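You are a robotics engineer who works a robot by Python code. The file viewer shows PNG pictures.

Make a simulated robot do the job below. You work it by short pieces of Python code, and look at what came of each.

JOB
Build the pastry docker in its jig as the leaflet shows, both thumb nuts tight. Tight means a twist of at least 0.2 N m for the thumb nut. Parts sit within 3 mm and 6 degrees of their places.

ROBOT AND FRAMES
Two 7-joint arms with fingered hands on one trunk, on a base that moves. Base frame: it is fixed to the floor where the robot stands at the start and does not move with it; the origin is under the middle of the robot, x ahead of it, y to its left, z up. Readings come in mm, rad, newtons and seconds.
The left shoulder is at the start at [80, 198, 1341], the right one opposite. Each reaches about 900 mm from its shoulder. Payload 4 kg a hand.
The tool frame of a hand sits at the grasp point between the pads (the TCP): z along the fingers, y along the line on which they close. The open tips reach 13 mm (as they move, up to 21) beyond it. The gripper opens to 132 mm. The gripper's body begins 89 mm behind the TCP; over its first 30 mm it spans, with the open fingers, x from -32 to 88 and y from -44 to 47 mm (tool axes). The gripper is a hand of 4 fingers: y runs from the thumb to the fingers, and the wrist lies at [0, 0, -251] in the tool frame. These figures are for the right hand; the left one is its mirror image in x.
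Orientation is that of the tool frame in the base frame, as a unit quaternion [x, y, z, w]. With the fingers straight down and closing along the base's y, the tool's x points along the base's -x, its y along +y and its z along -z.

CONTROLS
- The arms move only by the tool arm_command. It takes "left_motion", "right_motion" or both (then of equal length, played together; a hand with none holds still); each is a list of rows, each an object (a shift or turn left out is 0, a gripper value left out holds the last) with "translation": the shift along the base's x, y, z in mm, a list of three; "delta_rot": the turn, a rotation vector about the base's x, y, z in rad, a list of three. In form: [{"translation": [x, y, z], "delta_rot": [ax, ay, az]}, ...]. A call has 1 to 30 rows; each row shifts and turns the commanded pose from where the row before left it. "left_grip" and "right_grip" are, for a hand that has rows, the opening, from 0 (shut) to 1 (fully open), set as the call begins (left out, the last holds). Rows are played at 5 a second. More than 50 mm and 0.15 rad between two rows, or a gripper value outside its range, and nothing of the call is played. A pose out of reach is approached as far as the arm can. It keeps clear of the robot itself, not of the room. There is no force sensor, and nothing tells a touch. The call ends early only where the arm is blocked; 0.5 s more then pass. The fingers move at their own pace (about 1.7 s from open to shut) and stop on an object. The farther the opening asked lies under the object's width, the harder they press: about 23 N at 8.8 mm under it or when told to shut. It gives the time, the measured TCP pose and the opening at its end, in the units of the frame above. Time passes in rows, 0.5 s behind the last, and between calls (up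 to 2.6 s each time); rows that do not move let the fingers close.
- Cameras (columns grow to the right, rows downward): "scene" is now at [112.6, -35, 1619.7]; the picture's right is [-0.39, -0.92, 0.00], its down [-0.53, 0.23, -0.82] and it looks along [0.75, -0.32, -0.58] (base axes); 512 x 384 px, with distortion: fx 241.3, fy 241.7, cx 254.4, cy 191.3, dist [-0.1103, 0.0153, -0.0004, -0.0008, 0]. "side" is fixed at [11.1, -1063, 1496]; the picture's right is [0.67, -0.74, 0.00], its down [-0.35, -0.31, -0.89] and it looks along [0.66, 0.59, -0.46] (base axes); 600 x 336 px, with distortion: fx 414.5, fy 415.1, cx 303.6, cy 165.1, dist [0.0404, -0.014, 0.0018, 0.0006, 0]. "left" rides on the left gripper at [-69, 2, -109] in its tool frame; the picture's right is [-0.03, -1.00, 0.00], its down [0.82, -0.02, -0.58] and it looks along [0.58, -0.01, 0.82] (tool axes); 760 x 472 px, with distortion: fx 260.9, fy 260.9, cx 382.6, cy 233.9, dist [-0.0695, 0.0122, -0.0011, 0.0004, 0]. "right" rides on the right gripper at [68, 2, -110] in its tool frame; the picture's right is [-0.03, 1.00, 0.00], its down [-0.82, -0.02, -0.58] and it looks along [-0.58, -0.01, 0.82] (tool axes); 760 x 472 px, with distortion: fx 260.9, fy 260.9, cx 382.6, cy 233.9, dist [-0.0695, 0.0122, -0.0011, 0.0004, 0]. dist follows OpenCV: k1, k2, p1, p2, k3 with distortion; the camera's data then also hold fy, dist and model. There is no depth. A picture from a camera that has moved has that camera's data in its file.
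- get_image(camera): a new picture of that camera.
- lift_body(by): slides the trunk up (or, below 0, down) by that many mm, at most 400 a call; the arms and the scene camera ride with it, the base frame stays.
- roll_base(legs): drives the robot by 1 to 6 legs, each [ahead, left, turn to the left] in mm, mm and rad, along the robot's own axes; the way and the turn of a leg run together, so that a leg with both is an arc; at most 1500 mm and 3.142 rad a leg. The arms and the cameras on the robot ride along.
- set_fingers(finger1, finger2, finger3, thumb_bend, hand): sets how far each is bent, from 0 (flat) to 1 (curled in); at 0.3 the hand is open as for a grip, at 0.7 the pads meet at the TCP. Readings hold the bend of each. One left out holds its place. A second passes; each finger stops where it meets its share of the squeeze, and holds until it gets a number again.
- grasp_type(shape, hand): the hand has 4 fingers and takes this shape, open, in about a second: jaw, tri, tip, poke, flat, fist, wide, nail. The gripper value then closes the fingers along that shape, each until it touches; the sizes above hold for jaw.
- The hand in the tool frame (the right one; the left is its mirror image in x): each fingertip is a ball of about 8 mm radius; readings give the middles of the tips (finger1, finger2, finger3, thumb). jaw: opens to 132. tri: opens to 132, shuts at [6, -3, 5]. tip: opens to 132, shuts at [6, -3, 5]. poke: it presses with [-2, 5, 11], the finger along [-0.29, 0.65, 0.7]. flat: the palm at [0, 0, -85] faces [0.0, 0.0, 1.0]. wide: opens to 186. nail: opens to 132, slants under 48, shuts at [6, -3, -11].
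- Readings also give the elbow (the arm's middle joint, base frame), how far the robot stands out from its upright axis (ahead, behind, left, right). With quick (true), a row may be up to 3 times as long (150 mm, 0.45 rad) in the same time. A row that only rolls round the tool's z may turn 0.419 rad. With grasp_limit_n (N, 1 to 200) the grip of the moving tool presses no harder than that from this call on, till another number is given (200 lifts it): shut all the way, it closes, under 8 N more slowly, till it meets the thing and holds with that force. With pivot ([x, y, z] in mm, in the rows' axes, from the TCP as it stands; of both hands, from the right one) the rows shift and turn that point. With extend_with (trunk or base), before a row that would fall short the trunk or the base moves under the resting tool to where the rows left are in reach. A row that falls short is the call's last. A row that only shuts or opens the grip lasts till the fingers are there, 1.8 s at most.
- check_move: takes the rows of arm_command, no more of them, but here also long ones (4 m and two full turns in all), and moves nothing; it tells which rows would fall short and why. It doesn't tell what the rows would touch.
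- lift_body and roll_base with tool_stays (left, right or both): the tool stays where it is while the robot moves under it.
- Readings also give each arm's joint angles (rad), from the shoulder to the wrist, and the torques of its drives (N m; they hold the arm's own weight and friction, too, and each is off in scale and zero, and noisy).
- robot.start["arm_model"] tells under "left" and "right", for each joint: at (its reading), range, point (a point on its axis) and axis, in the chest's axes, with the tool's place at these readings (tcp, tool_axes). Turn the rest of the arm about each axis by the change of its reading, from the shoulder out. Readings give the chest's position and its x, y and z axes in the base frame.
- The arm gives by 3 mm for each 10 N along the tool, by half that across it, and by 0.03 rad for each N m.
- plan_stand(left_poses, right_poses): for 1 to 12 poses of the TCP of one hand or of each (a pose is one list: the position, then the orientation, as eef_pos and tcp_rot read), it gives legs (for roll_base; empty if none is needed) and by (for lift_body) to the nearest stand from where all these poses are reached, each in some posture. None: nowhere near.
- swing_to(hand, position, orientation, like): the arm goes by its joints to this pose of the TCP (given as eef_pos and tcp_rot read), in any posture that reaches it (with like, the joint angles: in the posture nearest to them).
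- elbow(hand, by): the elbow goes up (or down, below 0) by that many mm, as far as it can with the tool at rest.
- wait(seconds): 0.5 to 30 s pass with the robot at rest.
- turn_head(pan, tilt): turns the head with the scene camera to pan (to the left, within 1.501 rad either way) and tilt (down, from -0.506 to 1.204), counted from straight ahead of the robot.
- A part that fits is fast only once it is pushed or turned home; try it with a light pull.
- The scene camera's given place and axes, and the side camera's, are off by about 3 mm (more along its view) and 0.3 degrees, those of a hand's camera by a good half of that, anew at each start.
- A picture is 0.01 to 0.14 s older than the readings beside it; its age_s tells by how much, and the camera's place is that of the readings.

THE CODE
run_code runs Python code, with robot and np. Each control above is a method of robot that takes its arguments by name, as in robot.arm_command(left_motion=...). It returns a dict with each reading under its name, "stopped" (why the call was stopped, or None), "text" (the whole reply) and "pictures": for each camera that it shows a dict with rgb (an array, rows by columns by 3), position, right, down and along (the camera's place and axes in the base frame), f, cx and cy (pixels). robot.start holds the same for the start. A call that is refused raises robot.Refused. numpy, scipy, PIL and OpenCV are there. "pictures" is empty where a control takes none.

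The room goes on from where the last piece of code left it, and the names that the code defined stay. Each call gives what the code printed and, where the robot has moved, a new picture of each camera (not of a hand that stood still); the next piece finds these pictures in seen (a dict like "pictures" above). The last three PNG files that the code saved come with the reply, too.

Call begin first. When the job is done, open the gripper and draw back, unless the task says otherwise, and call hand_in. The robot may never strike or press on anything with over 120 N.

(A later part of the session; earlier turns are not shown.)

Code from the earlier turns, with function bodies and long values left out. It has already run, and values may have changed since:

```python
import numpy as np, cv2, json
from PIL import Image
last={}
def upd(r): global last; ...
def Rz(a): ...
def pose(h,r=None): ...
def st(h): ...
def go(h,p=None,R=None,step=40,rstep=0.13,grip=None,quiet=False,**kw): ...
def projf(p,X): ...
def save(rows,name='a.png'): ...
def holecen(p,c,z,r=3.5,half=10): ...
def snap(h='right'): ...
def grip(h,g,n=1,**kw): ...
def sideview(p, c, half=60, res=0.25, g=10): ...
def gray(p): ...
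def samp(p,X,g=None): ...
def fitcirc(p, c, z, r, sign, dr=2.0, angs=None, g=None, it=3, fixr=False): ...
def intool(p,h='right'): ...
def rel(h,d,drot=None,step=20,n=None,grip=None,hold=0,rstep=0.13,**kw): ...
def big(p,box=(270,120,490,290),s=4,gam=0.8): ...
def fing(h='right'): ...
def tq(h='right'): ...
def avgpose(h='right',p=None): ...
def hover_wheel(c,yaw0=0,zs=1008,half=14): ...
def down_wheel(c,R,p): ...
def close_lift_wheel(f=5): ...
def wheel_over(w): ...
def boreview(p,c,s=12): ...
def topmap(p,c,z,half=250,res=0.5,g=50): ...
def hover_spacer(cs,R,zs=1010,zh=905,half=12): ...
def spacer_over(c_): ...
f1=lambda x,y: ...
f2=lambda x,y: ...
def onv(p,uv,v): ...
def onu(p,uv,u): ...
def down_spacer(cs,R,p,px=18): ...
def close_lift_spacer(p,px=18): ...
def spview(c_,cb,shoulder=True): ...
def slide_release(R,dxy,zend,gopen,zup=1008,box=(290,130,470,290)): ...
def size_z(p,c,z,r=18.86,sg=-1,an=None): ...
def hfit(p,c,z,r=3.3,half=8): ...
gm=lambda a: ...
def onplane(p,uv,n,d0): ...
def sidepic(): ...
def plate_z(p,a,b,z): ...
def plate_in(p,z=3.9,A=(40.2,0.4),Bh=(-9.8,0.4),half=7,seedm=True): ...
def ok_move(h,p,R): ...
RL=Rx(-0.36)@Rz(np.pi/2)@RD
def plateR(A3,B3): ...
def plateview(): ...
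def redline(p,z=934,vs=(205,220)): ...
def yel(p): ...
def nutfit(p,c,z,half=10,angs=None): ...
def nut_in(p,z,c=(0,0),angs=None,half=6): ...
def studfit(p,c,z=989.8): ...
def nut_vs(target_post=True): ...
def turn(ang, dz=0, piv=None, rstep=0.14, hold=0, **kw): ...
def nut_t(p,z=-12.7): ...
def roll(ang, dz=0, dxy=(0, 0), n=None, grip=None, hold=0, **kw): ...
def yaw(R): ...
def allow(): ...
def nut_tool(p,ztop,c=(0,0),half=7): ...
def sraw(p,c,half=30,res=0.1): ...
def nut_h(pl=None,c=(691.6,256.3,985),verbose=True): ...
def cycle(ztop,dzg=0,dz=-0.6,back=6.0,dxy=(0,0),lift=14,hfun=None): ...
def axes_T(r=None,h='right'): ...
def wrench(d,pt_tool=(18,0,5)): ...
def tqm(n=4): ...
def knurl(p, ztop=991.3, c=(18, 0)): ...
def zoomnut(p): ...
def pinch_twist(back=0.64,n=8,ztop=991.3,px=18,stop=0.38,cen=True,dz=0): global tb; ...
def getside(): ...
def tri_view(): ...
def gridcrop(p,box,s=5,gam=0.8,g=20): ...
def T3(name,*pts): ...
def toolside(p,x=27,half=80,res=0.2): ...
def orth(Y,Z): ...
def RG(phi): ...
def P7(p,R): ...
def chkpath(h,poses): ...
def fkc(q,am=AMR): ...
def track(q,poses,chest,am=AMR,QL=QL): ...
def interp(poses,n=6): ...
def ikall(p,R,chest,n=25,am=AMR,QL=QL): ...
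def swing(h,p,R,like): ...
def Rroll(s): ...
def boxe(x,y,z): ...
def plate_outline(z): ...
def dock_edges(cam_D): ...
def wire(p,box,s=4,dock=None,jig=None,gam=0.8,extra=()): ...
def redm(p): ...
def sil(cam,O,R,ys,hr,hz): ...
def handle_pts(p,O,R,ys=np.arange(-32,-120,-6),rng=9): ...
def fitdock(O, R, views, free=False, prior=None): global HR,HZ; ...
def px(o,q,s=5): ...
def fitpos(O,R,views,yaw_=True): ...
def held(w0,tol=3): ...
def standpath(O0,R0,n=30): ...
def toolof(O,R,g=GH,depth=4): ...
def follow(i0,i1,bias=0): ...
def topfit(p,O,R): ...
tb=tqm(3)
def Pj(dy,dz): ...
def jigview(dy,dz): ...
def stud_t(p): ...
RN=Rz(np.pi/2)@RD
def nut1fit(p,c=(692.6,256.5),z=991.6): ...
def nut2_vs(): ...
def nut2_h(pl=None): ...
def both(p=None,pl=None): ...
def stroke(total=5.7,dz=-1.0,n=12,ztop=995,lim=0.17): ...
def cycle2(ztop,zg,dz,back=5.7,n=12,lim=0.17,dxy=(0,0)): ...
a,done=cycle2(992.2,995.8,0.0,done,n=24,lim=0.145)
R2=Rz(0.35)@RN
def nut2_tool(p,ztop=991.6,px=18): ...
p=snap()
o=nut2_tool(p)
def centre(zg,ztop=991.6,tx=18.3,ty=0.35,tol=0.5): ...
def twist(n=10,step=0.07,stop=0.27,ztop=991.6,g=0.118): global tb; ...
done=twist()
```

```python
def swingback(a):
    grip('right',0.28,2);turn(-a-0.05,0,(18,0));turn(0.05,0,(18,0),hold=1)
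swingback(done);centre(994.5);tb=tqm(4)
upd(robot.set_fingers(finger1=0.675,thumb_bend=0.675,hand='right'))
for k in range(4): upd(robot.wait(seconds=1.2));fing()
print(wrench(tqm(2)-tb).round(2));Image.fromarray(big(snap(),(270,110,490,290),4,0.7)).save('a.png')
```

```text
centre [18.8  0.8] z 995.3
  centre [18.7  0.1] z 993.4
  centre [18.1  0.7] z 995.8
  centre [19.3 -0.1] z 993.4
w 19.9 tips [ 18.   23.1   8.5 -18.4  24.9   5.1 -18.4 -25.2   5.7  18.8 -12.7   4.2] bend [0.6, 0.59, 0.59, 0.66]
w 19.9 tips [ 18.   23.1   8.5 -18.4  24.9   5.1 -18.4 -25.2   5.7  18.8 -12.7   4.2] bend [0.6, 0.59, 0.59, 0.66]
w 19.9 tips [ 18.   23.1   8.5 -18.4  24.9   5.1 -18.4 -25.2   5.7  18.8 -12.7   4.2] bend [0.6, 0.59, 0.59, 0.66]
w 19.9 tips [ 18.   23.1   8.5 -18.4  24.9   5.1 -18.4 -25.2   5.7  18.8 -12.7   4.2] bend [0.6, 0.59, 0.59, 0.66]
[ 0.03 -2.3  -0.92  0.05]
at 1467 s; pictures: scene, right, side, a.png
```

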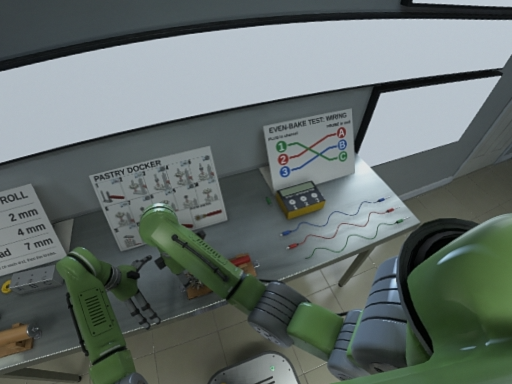

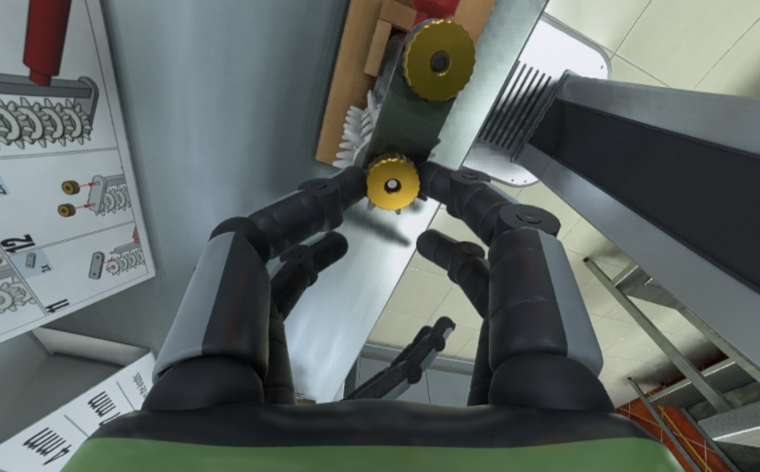

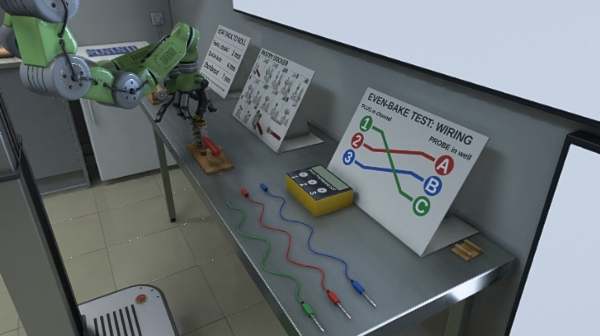

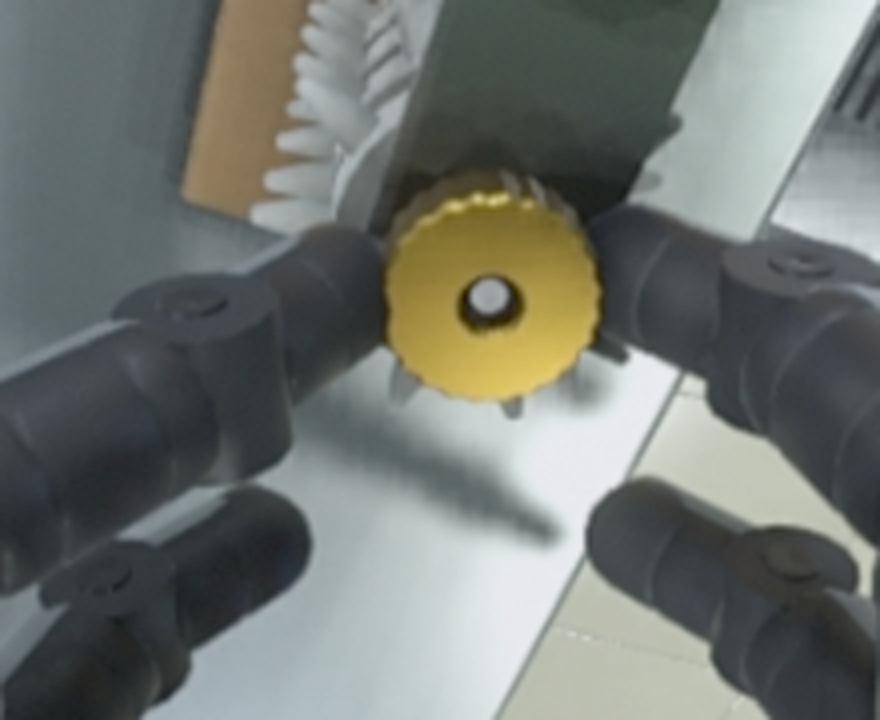

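```python
upd(robot.set_fingers(thumb_bend=0.635,hand='right'));fing();pa=snap()
upd(robot.set_fingers(thumb_bend=0.60,hand='right'));fing();pb=snap()
grip('right',0.28,2);fing();pc=snap();print(nut2_tool(pc)[:4],nut1fit(pc))
save([[big(x,(300,10,500,260),3,0.7) for x in (pa,pb,pc)]],'a.png')
Image.fromarray(sideview(snap('left'),(692.8,306.3,935),70,0.2,10)).save('b.png')
```

```text
w 27.6 tips [ 18.   23.1   8.5 -18.4  24.9   5.1 -18.4 -25.2   5.7  19.4 -19.6   5.2] bend [0.6, 0.59, 0.59, 0.63]
w 32.2 tips [ 18.   23.1   8.5 -18.4  24.9   5.1 -18.4 -25.2   5.7  18.5 -23.7   4.8] bend [0.6, 0.59, 0.59, 0.6]
w 35.7 tips [ 17.8  25.1   6.1 -18.4  24.9   5.1 -18.4 -25.2   5.7  18.2 -26.4   5.1] bend [0.59, 0.59, 0.59, 0.59]
(array([18.54,  1.05]), array([18.56,  1.04]), np.float64(12.24), array([686.75, 323.79, 994.07])) (array([692.41, 255.75]), np.float64(12.59), 0.07)
at 1470 s; pictures: scene, right, side, a.png, b.png
```

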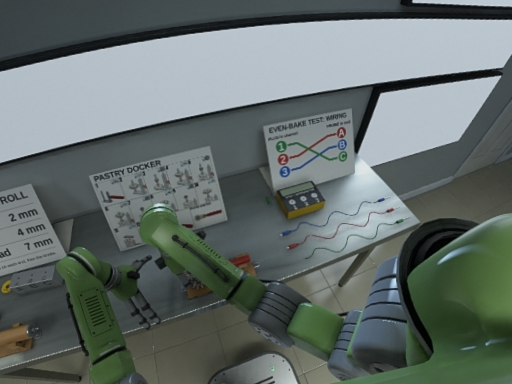

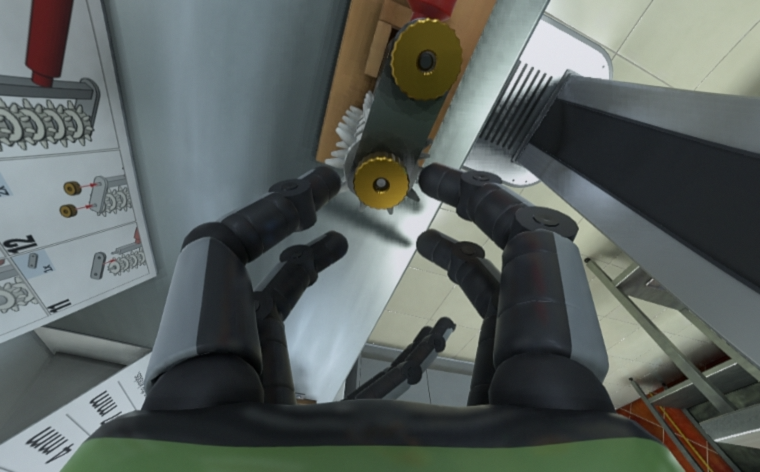

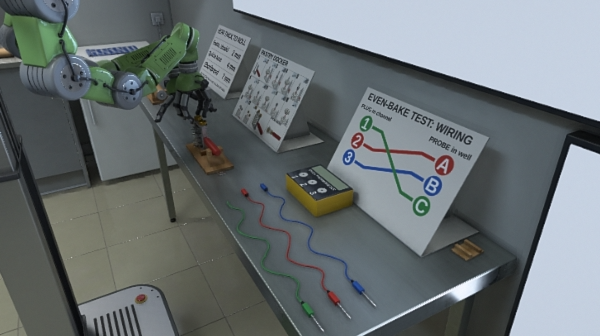

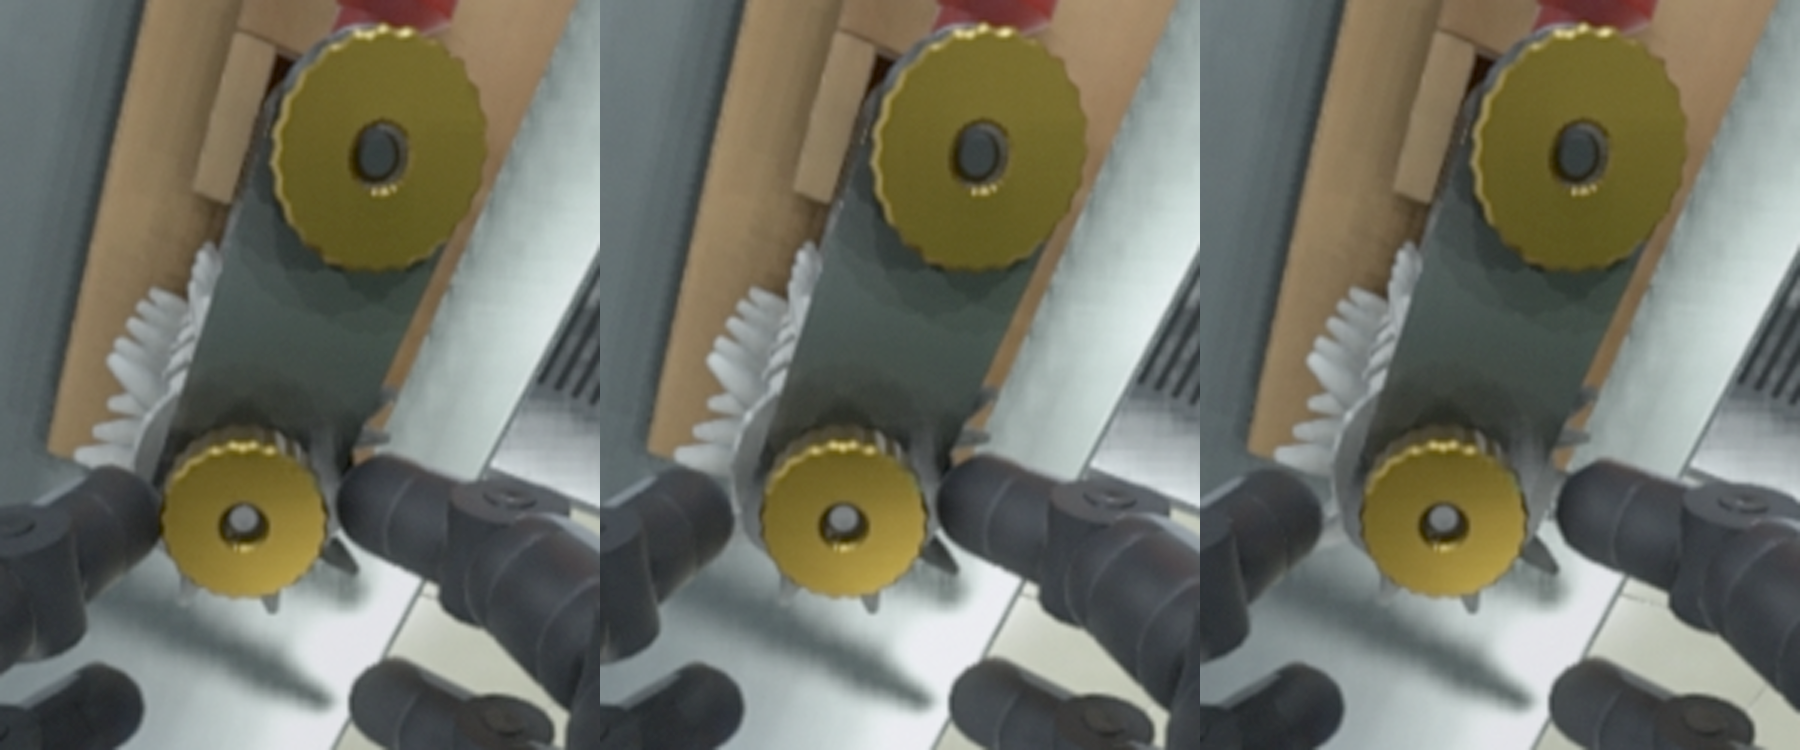

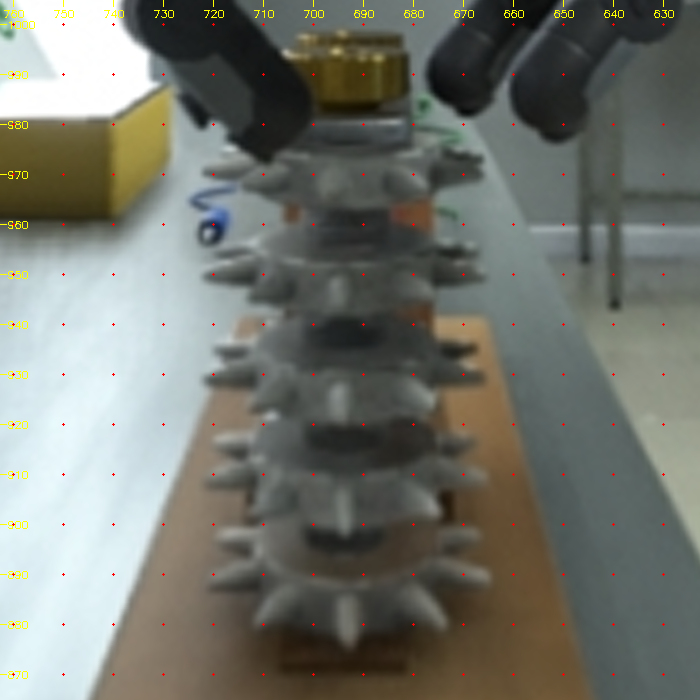

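```python
import inspect
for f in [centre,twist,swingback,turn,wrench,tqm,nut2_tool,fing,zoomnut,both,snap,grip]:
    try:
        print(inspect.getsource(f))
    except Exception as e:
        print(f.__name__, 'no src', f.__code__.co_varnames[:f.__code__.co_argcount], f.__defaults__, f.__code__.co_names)
```

```text
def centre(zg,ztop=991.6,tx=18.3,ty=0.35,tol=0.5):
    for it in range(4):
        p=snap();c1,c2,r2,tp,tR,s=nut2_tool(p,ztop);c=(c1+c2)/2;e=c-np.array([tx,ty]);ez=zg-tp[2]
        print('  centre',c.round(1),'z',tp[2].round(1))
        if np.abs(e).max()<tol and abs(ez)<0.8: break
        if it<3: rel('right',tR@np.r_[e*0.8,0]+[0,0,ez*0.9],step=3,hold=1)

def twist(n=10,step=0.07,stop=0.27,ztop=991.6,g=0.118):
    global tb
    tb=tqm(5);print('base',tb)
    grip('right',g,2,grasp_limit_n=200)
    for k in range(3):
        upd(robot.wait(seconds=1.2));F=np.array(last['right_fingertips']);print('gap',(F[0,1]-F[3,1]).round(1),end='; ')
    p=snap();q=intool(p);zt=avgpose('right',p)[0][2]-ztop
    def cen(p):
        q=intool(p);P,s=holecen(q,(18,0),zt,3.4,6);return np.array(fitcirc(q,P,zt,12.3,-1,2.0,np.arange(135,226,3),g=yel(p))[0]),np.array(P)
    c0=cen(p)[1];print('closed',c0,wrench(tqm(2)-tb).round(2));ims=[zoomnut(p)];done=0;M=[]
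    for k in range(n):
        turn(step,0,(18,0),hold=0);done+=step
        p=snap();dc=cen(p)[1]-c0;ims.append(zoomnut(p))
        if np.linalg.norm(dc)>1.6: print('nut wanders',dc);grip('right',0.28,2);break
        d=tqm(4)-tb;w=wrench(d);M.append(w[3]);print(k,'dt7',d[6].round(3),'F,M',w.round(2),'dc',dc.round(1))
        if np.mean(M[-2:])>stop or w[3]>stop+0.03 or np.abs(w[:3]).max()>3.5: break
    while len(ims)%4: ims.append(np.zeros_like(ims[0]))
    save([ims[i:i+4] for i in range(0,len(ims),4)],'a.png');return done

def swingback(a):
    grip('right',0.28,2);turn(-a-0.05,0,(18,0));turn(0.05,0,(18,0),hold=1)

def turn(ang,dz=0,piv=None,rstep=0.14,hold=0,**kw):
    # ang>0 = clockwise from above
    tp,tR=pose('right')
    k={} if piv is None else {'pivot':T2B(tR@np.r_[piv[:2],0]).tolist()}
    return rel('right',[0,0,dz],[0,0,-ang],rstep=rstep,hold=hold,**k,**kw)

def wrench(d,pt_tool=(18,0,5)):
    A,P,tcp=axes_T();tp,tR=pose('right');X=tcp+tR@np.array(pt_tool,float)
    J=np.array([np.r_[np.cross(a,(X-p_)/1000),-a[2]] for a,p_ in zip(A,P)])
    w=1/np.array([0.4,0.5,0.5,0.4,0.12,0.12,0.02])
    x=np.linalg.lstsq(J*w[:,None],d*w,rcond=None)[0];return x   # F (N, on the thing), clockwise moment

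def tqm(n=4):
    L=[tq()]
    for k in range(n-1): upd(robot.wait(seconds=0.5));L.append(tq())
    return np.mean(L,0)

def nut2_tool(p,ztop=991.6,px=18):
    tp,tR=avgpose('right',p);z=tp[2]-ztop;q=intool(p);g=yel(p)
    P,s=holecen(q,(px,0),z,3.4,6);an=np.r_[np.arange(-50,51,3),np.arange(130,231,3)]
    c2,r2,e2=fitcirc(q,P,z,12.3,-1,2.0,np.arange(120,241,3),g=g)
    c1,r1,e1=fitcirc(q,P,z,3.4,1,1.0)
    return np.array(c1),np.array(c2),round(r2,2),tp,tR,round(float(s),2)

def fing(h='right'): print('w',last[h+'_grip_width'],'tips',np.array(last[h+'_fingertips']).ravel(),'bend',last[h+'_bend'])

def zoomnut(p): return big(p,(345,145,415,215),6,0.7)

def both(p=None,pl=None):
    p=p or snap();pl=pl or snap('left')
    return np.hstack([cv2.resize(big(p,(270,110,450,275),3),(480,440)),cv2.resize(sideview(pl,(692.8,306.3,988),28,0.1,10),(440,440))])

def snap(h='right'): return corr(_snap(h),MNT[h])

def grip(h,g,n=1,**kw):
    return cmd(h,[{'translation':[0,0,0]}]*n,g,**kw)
at 1470 s; pictures: none, as the robot has not moved
```

```python
centre(994.5)
st() if callable(st) else None
fing()
save([[both()]],'b.png')
```

```text
centre [18.8  1. ] z 994.1
  centre [18.4  0.4] z 994.7
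Traceback (most recent call last):
  File "code191", line 2, in <module>
    st() if callable(st) else None
    ~~^^
TypeError: st() missing 1 required positional argument: 'h'
at 1471 s; pictures: scene, side
```

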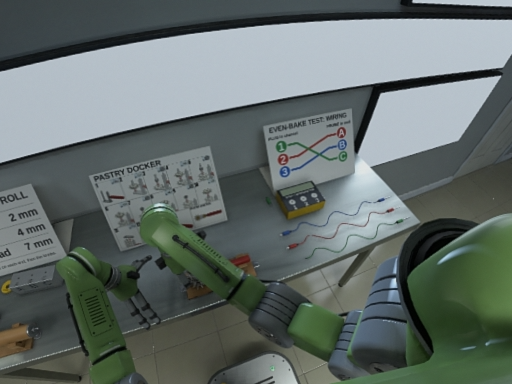

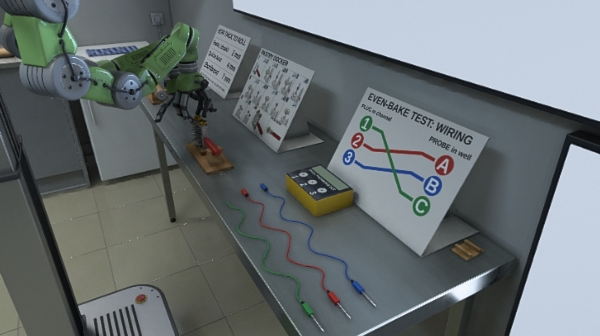

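```python
st('right');fing()
p=snap();pl=snap('left')
save([[both(p,pl)]],'b.png')
save([[p['rgb']],[pl['rgb']]],'c.png')
```

```text
right T [686.4  323.62 995.5 ] z [-0.  0. -1.] y [-0.94 -0.34  0.  ] w 35.8 q [-0.649, -0.058, 0.96, 1.045, 1.018, -2.543, -1.834] chest 1409.7
w 35.8 tips [ 17.8  25.1   6.1 -18.4  24.9   5.1 -18.4 -25.2   5.7  18.2 -26.4   5.1] bend [0.59, 0.59, 0.59, 0.59]
at 1471 s; pictures: b.png, c.png
```

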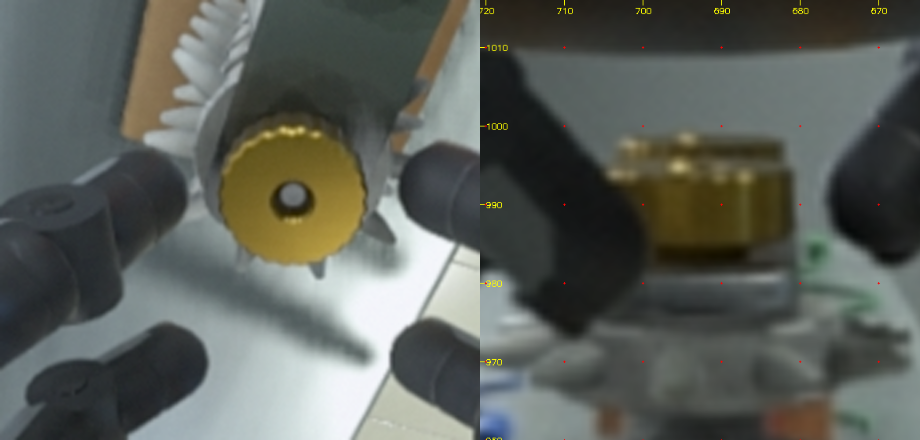

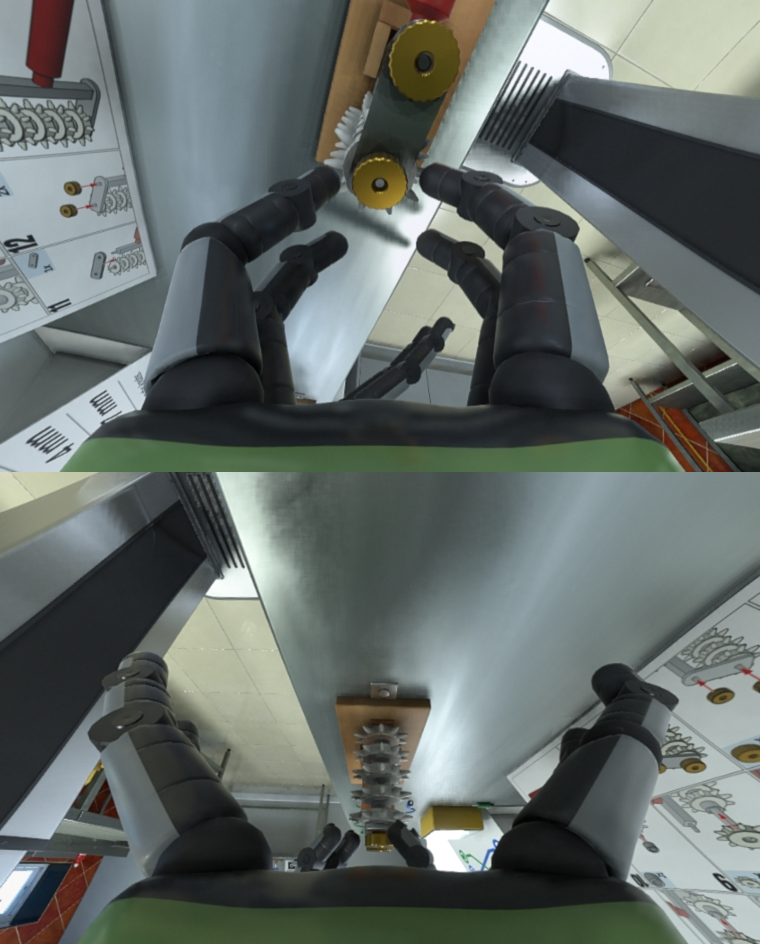

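```python
def twist(n=10,step=0.07,stop=0.27,ztop=991.6,g=0.0):
    global tb
    tb=tqm(5);print('base',tb)
    grip('right',g,2,grasp_limit_n=200)
    for k in range(7):
        upd(robot.wait(seconds=1.2));F=np.array(last['right_fingertips']);gap=F[0,1]-F[3,1];print('gap',gap.round(1),end='; ')
        if k>=1 and gap<34.6: break
    p=snap();q=intool(p);zt=avgpose('right',p)[0][2]-ztop
    def cen(p):
        q=intool(p);P,s=holecen(q,(18,0),zt,3.4,6);return np.array(P)
    c0=cen(p);w0=wrench(tqm(3)-tb);print('closed',c0,w0.round(2));ims=[zoomnut(p)];done=0;M=[]
    if np.abs(w0[:3]).max()>4: print('large force at closing');n=0
    for k in range(n):
        turn(step,0,(18,0),hold=0);done+=step
        p=snap();dc=cen(p)-c0;ims.append(zoomnut(p))
        if np.linalg.norm(dc)>1.6: print('nut wanders',dc);grip('right',0.28,2);break
        d=tqm(4)-tb;w=wrench(d);M.append(w[3]);print(k,'dt7',d[6].round(3),'F,M',w.round(2),'dc',dc.round(1))
        if np.mean(M[-2:])>stop or w[3]>stop+0.03 or np.abs(w[:3]).max()>3.5: break
    while len(ims)%4: ims.append(np.zeros_like(ims[0]))
    save([ims[i:i+4] for i in range(0,len(ims),4)],'a.png');return done
done=twist(n=9);print(done);fing();st('right')
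save([[both()]],'b.png')
```

```text
base [ 0.42 10.7  12.9   5.11 -0.1  -0.06  0.06]
gap 31.7; gap 31.7; closed [18.5  -0.5   3.24] [ 1.19 -0.43  0.88 -0.19]
0 dt7 -0.106 F,M [ 0.4  -1.26  1.76 -0.11] dc [-0.4  0.   0. ]
1 dt7 -0.056 F,M [ 0.74 -0.21  1.25 -0.04] dc [-0.6  0.   0. ]
2 dt7 -0.049 F,M [ 1.8   0.23  2.   -0.02] dc [-0.6  0.   0. ]
3 dt7 0.051 F,M [ 0.97 -0.49  1.84  0.07] dc [-0.4  0.   0. ]
4 dt7 0.051 F,M [ 0.8  -0.22  1.57  0.06] dc [-0.4  0.   0. ]
5 dt7 0.121 F,M [ 0.47 -0.13  1.38  0.13] dc [-0.2  0.   0. ]
6 dt7 0.161 F,M [ 0.94 -0.33  1.45  0.18] dc [-0.4  0.   0. ]
7 dt7 0.236 F,M [-0.24  0.84  1.58  0.23] dc [-0.4  0.   0. ]
8 dt7 0.321 F,M [0.96 0.28 1.34 0.34] dc [-0.6  0.   0. ]
0.6300000000000001
w 11.9 tips [ 17.2  13.9   5.5 -17.9   3.6   2.8 -17.8  -2.2   3.7  17.2 -15.2   4.2] bend [0.66, 0.72, 0.73, 0.64]
right T [698.05 321.39 994.8 ] z [-0.01  0.   -1.  ] y [-0.96  0.27  0.01] w 11.9 q [-0.632, -0.052, 1.045, 0.92, 0.967, -2.47, -1.283] chest 1407.6
at 1496 s; pictures: scene, right, side, a.png, b.png
```

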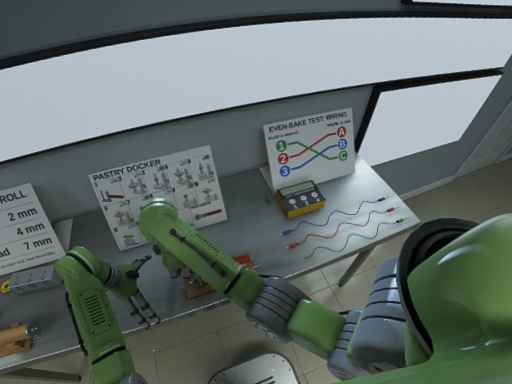

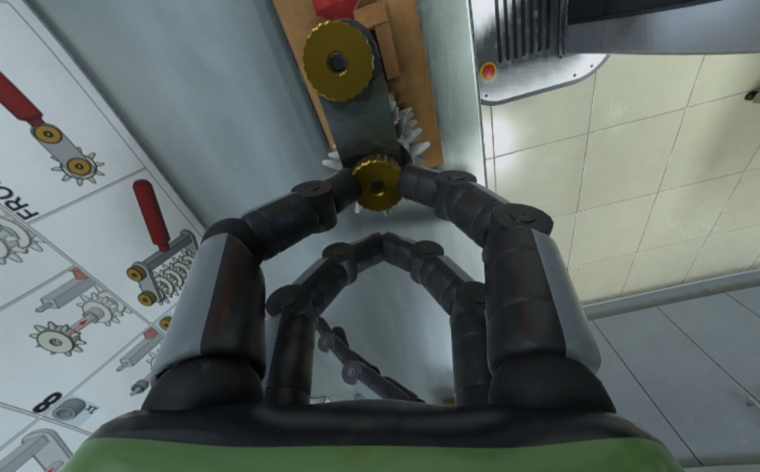

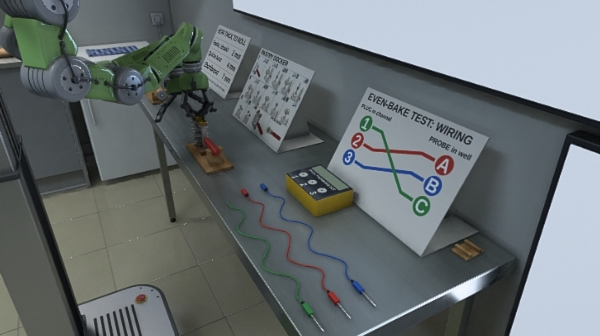

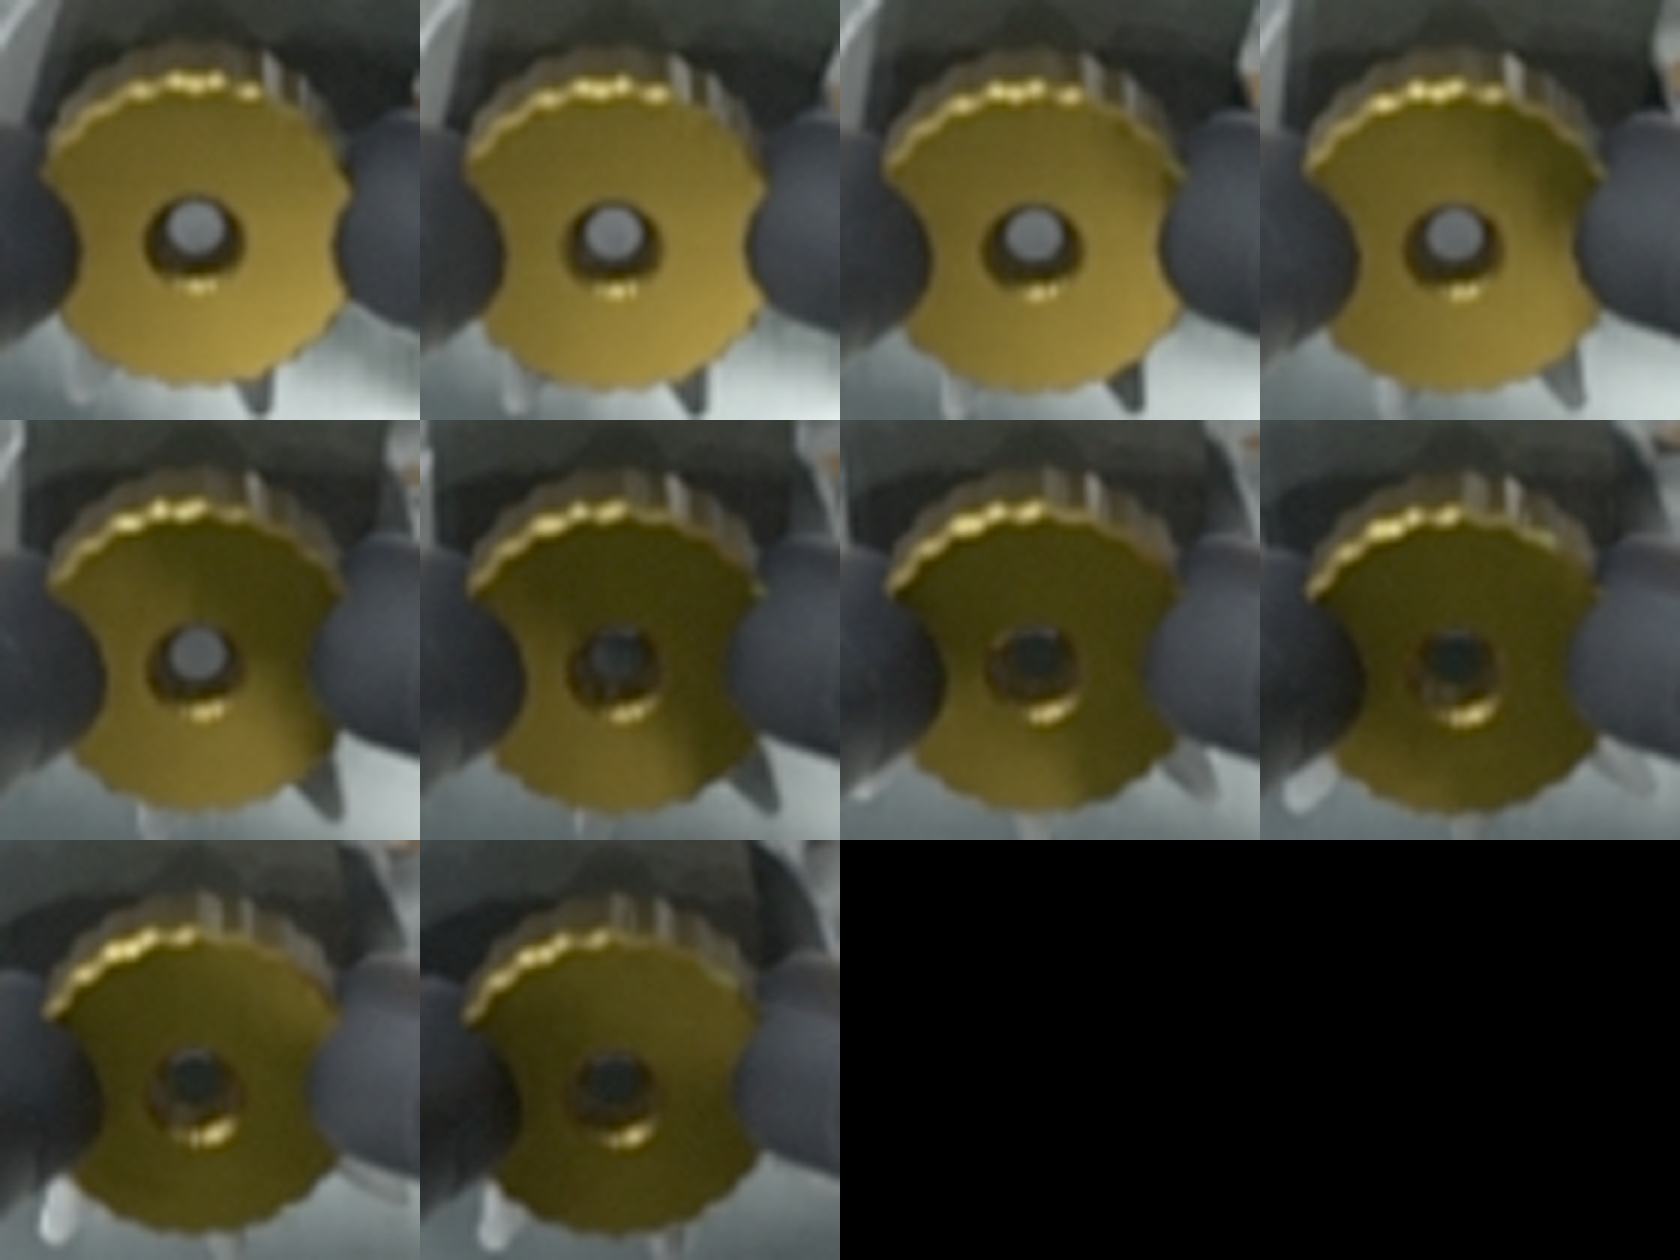

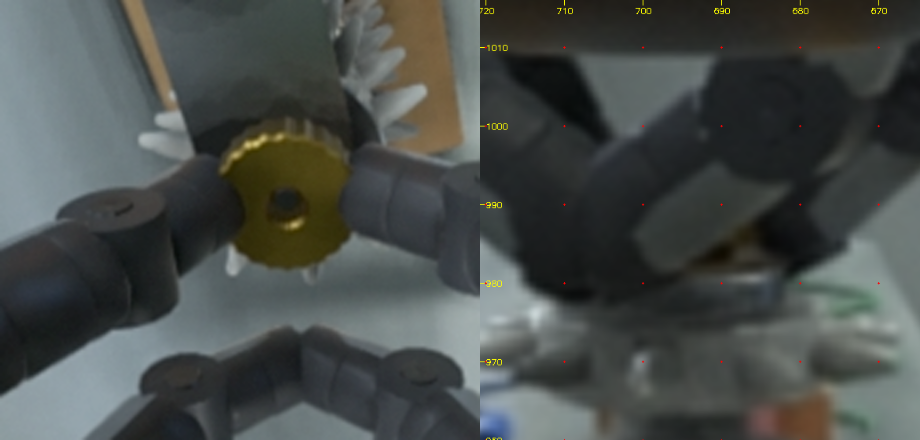

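```python
pA=snap();plA=snap('left');dA=tqm(2)-tb;print(dA.round(3),wrench(dA).round(2))
grip('right',0.28,2)
d=tqm(5)-tb;print('open',d.round(3),wrench(d).round(2));fing();st('right')
pB=snap();plB=snap('left')
save([[sideview(plA,(692.8,306.3,940),75,0.2,20),sideview(plB,(692.8,306.3,940),75,0.2,20)]],'a.png')
save([[both(pB,plB)]],'b.png')
```

```text
[ 0.39  1.05  0.99  0.69 -0.14  0.28  0.31] [1.03 0.62 1.46 0.33]
open [ 0.    0.42  0.37  0.02 -0.02  0.01 -0.01] [ 0.24  0.1   0.5  -0.  ]
w 37.3 tips [ 17.7  25.7   4.9 -18.5  26.8   4.4 -18.6 -25.9   5.3  18.2 -26.1   4.4] bend [0.59, 0.59, 0.59, 0.58]
right T [698.21 321.55 995.2 ] z [-0.  0. -1.] y [-0.96  0.28  0.  ] w 37.3 q [-0.632, -0.054, 1.047, 0.922, 0.963, -2.468, -1.276] chest 1407.6
at 1500 s; pictures: scene, right, side, a.png, b.png
```

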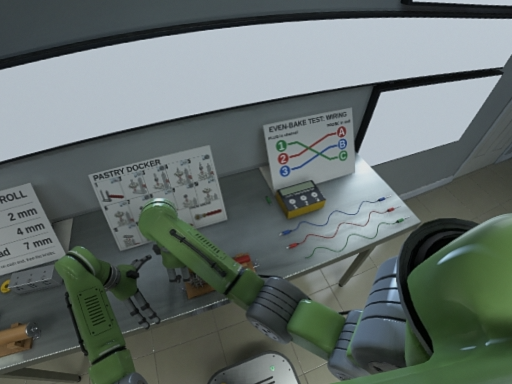

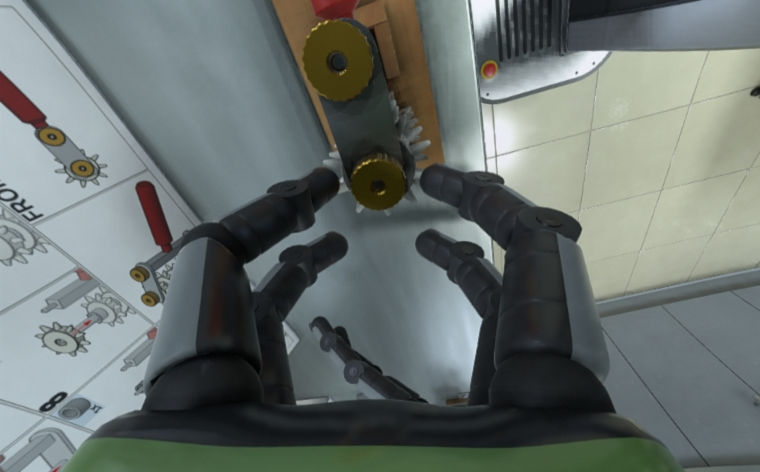

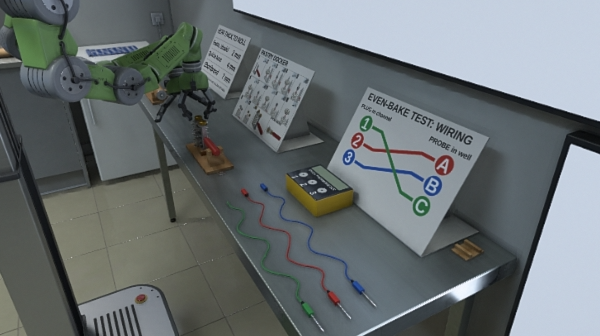

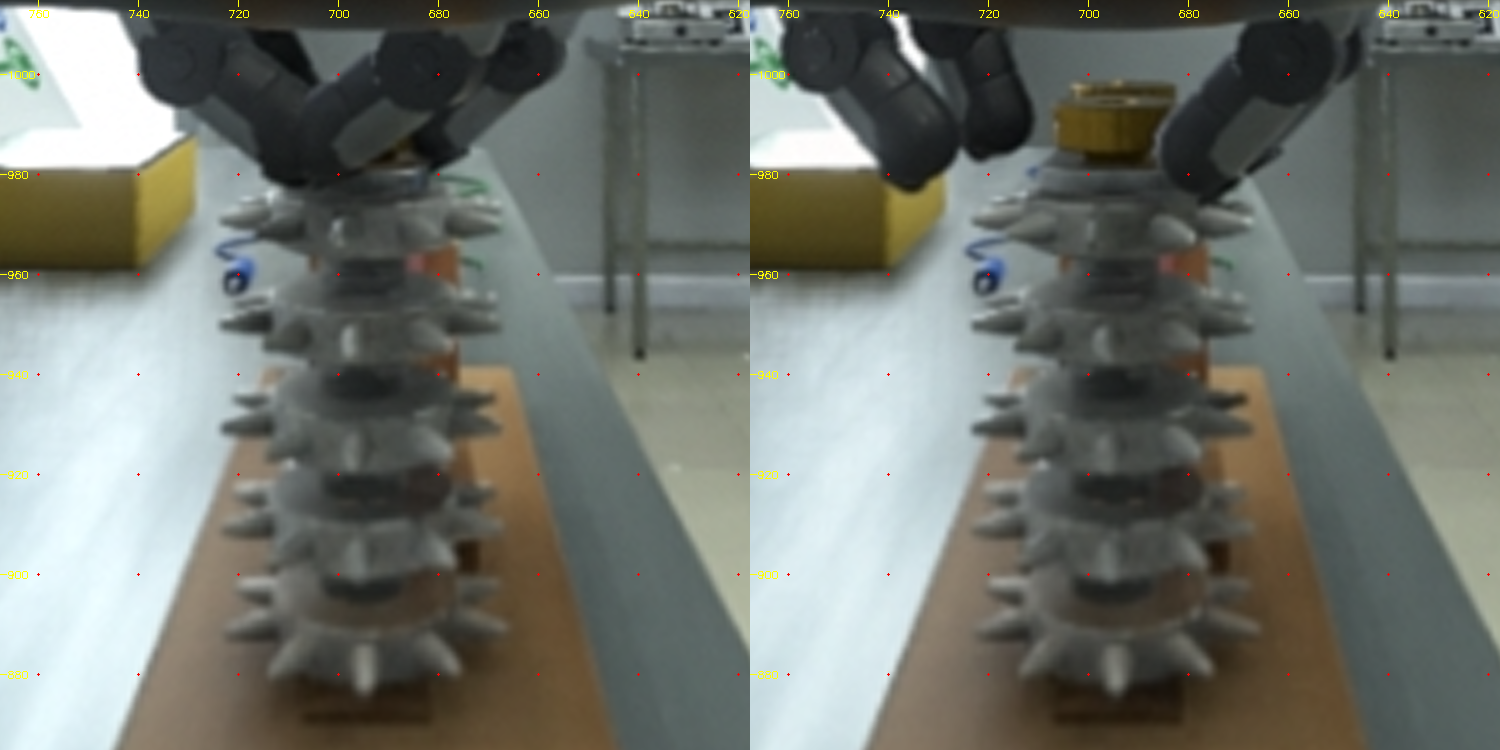

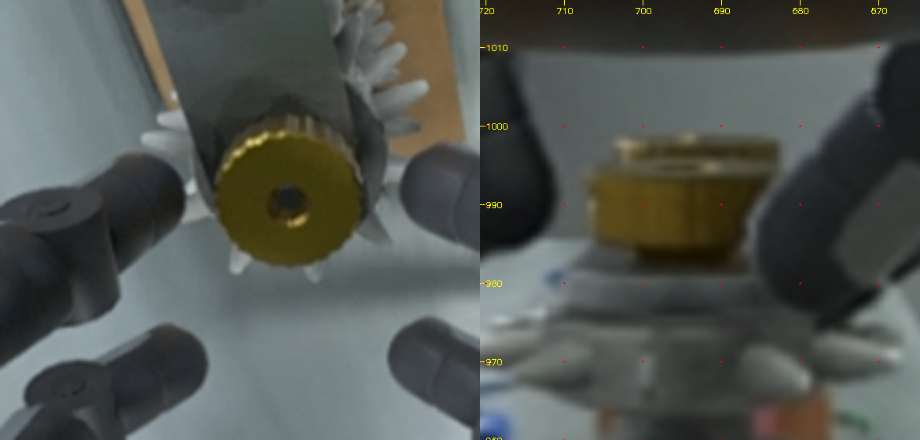

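```python
def yaw_of(p):
    tR=avgpose('right',p)[1];return np.arctan2(tR[1,0],tR[0,0])
def rim(p,ztop=991.6,angs=np.arange(120,240.1,1.0)):
    q=intool(p);zt=avgpose('right',p)[0][2]-ztop;g=yel(p)
    P,s=holecen(q,(18,0),zt,3.4,6)
    c,r,e=fitcirc(q,P,zt,12.3,-1,2.0,np.arange(130,231,2),g=g,fixr=True)
    a=np.radians(angs);d=np.stack([np.cos(a),np.sin(a)],-1);rr=12.3+np.arange(-1.5,1.51,0.05)
    X=np.concatenate([c+rr[None,:,None]*d[:,None,:],np.full((len(a),len(rr),1),zt)],-1)
    s=samp(q,X,g);lo=s[:,-6:].mean(1,keepdims=True);hi=s[:,:6].mean(1,keepdims=True)
    e=((s-lo)/(hi-lo+1e-6)).mean(1)*3
    return a,e,c,zt,q
def unwrap(p,ztop=991.6):
    a,e,c,zt,q=rim(p,ztop);A=np.radians(np.arange(-90,270,0.25));rr=np.arange(9.5,17,0.06)
    X=np.stack([c[0]+rr[:,None]*np.cos(A),c[1]+rr[:,None]*np.sin(A),np.full((len(rr),len(A)),zt)],-1)
    uv=projf(q,X).reshape(len(rr),len(A),2).astype(np.float32)
    im=cv2.remap(p['rgb'],uv[...,0],uv[...,1],cv2.INTER_CUBIC)
    return (255*(im/255.)**0.7).astype(np.uint8)
from scipy.ndimage import gaussian_filter1d as gf
def spec(p,Ns=range(14,40)):
    a,e,c,zt,q=rim(p,angs=np.arange(135,225.1,1.0));e=e-gf(e,10);w=np.hanning(len(a))**0.5
    return {N:np.sum(w*e*np.exp(-1j*N*(a-np.pi)))/w.sum()*2 for N in Ns}
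for x in (p,pA,pB):
    S=spec(x);print(round(yaw_of(x),3),[(N,round(abs(v),2)) for N,v in S.items() if N%2==0],'ph24',np.angle(S[24]).round(2))
save([[unwrap(x)] for x in (p,pA,pB)],'a.png')
```

```text
-1.217 [(14, np.float64(0.02)), (16, np.float64(0.02)), (18, np.float64(0.02)), (20, np.float64(0.01)), (22, np.float64(0.05)), (24, np.float64(0.07)), (26, np.float64(0.06)), (28, np.float64(0.03)), (30, np.float64(0.01)), (32, np.float64(0.0)), (34, np.float64(0.01)), (36, np.float64(0.01)), (38, np.float64(0.0))] ph24 2.55
-1.844 [(14, np.float64(0.01)), (16, np.float64(0.01)), (18, np.float64(0.01)), (20, np.float64(0.03)), (22, np.float64(0.05)), (24, np.float64(0.06)), (26, np.float64(0.04)), (28, np.float64(0.02)), (30, np.float64(0.0)), (32, np.float64(0.01)), (34, np.float64(0.01)), (36, np.float64(0.0)), (38, np.float64(0.0))] ph24 -0.7
-1.851 [(14, np.float64(0.02)), (16, np.float64(0.02)), (18, np.float64(0.02)), (20, np.float64(0.04)), (22, np.float64(0.07)), (24, np.float64(0.07)), (26, np.float64(0.05)), (28, np.float64(0.01)), (30, np.float64(0.01)), (32, np.float64(0.01)), (34, np.float64(0.01)), (36, np.float64(0.01)), (38, np.float64(0.01))] ph24 -0.16
at 1500 s; pictures: a.png
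```

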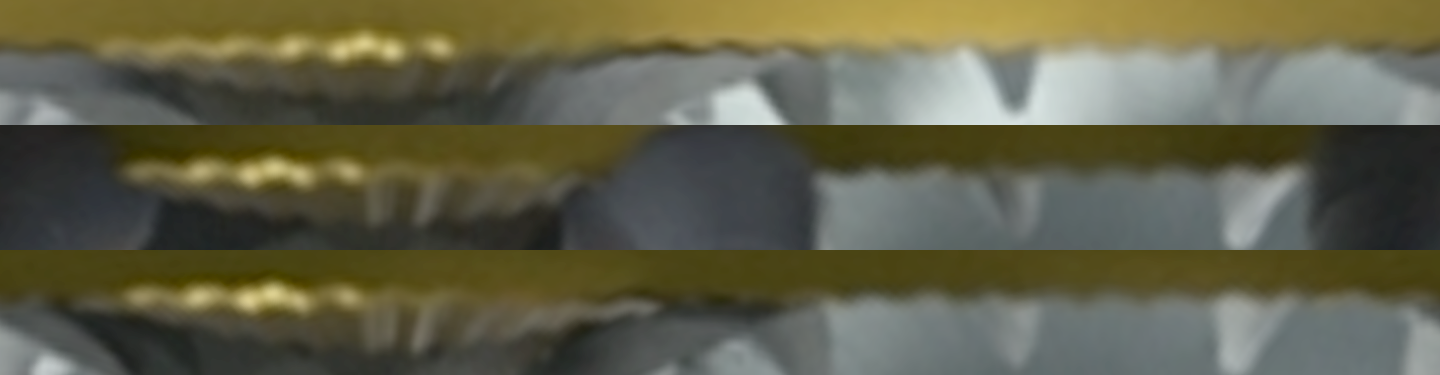

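```python
def nutang(p):
    v=spec(p,[24])[24];return float((-yaw_of(p)-np.angle(v)/24)%(2*np.pi/24)),float(abs(v))
def closetest(g=0.0,lim=200):
    t0=tqm(4);p0=snap();print('open ang',np.round(nutang(p0),3),'z',avgpose('right',p0)[0][2].round(1))
    grip('right',g,2,grasp_limit_n=lim)
    for k in range(3):
        upd(robot.wait(seconds=1.0));F=np.array(last['right_fingertips']);print(' gap',(F[0,1]-F[3,1]).round(1),F[[0,3]].ravel(),'dt7',(tq()-t0)[6].round(2))
    d=tqm(4)-t0;p1=snap();pl1=snap('left');print('closed',d.round(2),wrench(d).round(2),'ang',np.round(nutang(p1),3))
    grip('right',0.28,2);d=tqm(3)-t0;p2=snap();print('reopen',wrench(d).round(2),'ang',np.round(nutang(p2),3))
    return both(p1,pl1)
centre(994.7)
im=closetest();save([[im]],'b.png')
```

```text
centre [18.  -0.5] z 994.8
  centre [18.3  0.2] z 994.4
open ang [0.02 0.07] z 994.5
 gap 34.4 [ 17.9  16.7   4.4  17.5 -17.7   3.8] dt7 0.05
 gap 34.4 [ 17.9  16.7   4.4  17.5 -17.7   3.8] dt7 0.08
 gap 34.4 [ 17.9  16.7   4.4  17.5 -17.7   3.8] dt7 0.08
closed [-0.34  0.58  0.94  0.52  0.16  0.23  0.08] [-0.36  0.88  1.59  0.07] ang [0.07 0.06]
reopen [ 0.1   0.04 -0.17 -0.  ] ang [0.06 0.06]
at 1511 s; pictures: scene, side, b.png
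```

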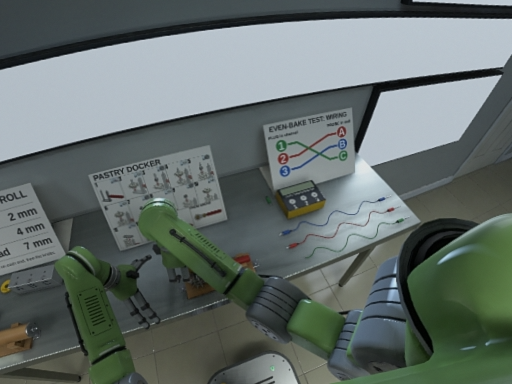

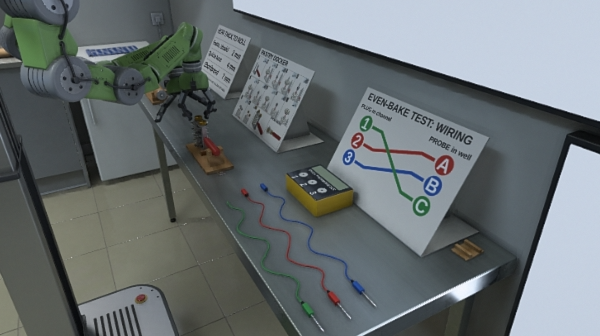

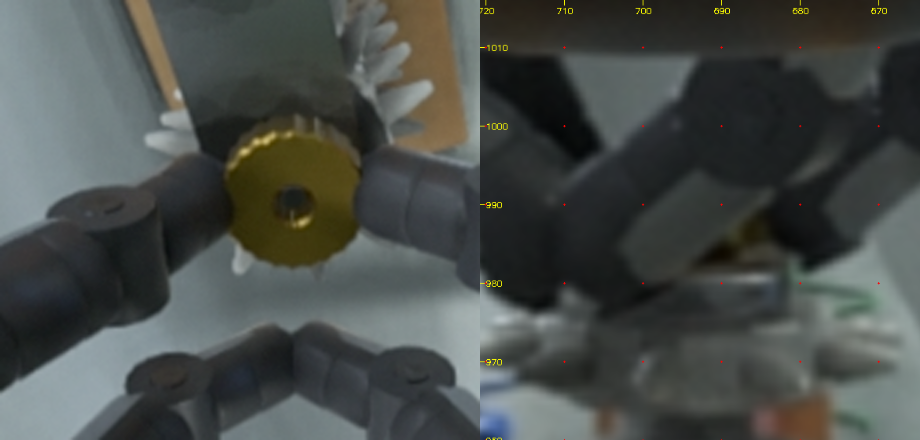

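```python
st('left');fing('left');print(RL)
print(last.keys())
```

```text
left T [690.3  447.71 938.4 ] z [ 0.   -0.36 -0.93] y [-1. -0.  0.] w 184.0 q [0.237, -0.435, 1.065, 1.168, 2.628, 2.367, -1.018] chest 1408.2
w 184.0 tips [ -18.3  102.3  -12.8   17.6  101.9  -12.6   17.7 -101.7  -12.8  -17.4  -99.7  -13.7] bend [0.02, 0.02, 0.02, 0.0]
[[-0.   -1.    0.  ]
 [-0.94  0.   -0.35]
 [ 0.35 -0.   -0.94]]
dict_keys(['stopped', 'text', 't', 'left_eef_pos', 'left_tcp_rot', 'left_grip_width', 'left_shape', 'left_bend', 'left_fingertips', 'left_joint angles', 'left_joint torques', 'left_elbow', 'right_eef_pos', 'right_tcp_rot', 'right_grip_width', 'right_shape', 'right_bend', 'right_fingertips', 'right_joint angles', 'right_joint torques', 'right_elbow', 'trunk travel left (down, up)', 'robot x, y, heading', 'stands out', 'chest position', 'chest axes', 'head pan, tilt', 'pictures'])
at 1511 s; pictures: none, as the robot has not moved
```

```python
tp,tR=pose('right');a_now=np.arctan2(tR[1,0],tR[0,0])+np.pi/2;print(a_now)
turn(a_now,0,(18,0),hold=1);centre(994.7);fing()
pls=[snap('left') for _ in range(4)];pl=dict(pls[0]);pl['rgb']=np.mean([x['rgb'] for x in pls],0).astype(np.uint8)
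im=sideview(pl,(692.8,306.3,988),45,0.07,5);im=(255*(im/255.)**0.65).astype(np.uint8)
save([[im[300:1000]]],'a.png');print(pl['position'],nutang(snap()))
```

```text
-0.28229428388547273
  centre [18.3  0.4] z 993.5
  centre [18.2  0.3] z 995.8
  centre [18.8 -0.1] z 994.0
w 38.6 tips [ 17.6  27.    5.1 -18.   26.6   5.3 -17.5 -25.3   5.   18.9 -26.3   5.1] bend [0.59, 0.59, 0.59, 0.58]
[ 689.7   549.23 1015.7 ] (0.06262426354368877, 0.0649982128216657)
at 1513 s; pictures: scene, right, side, a.png
```

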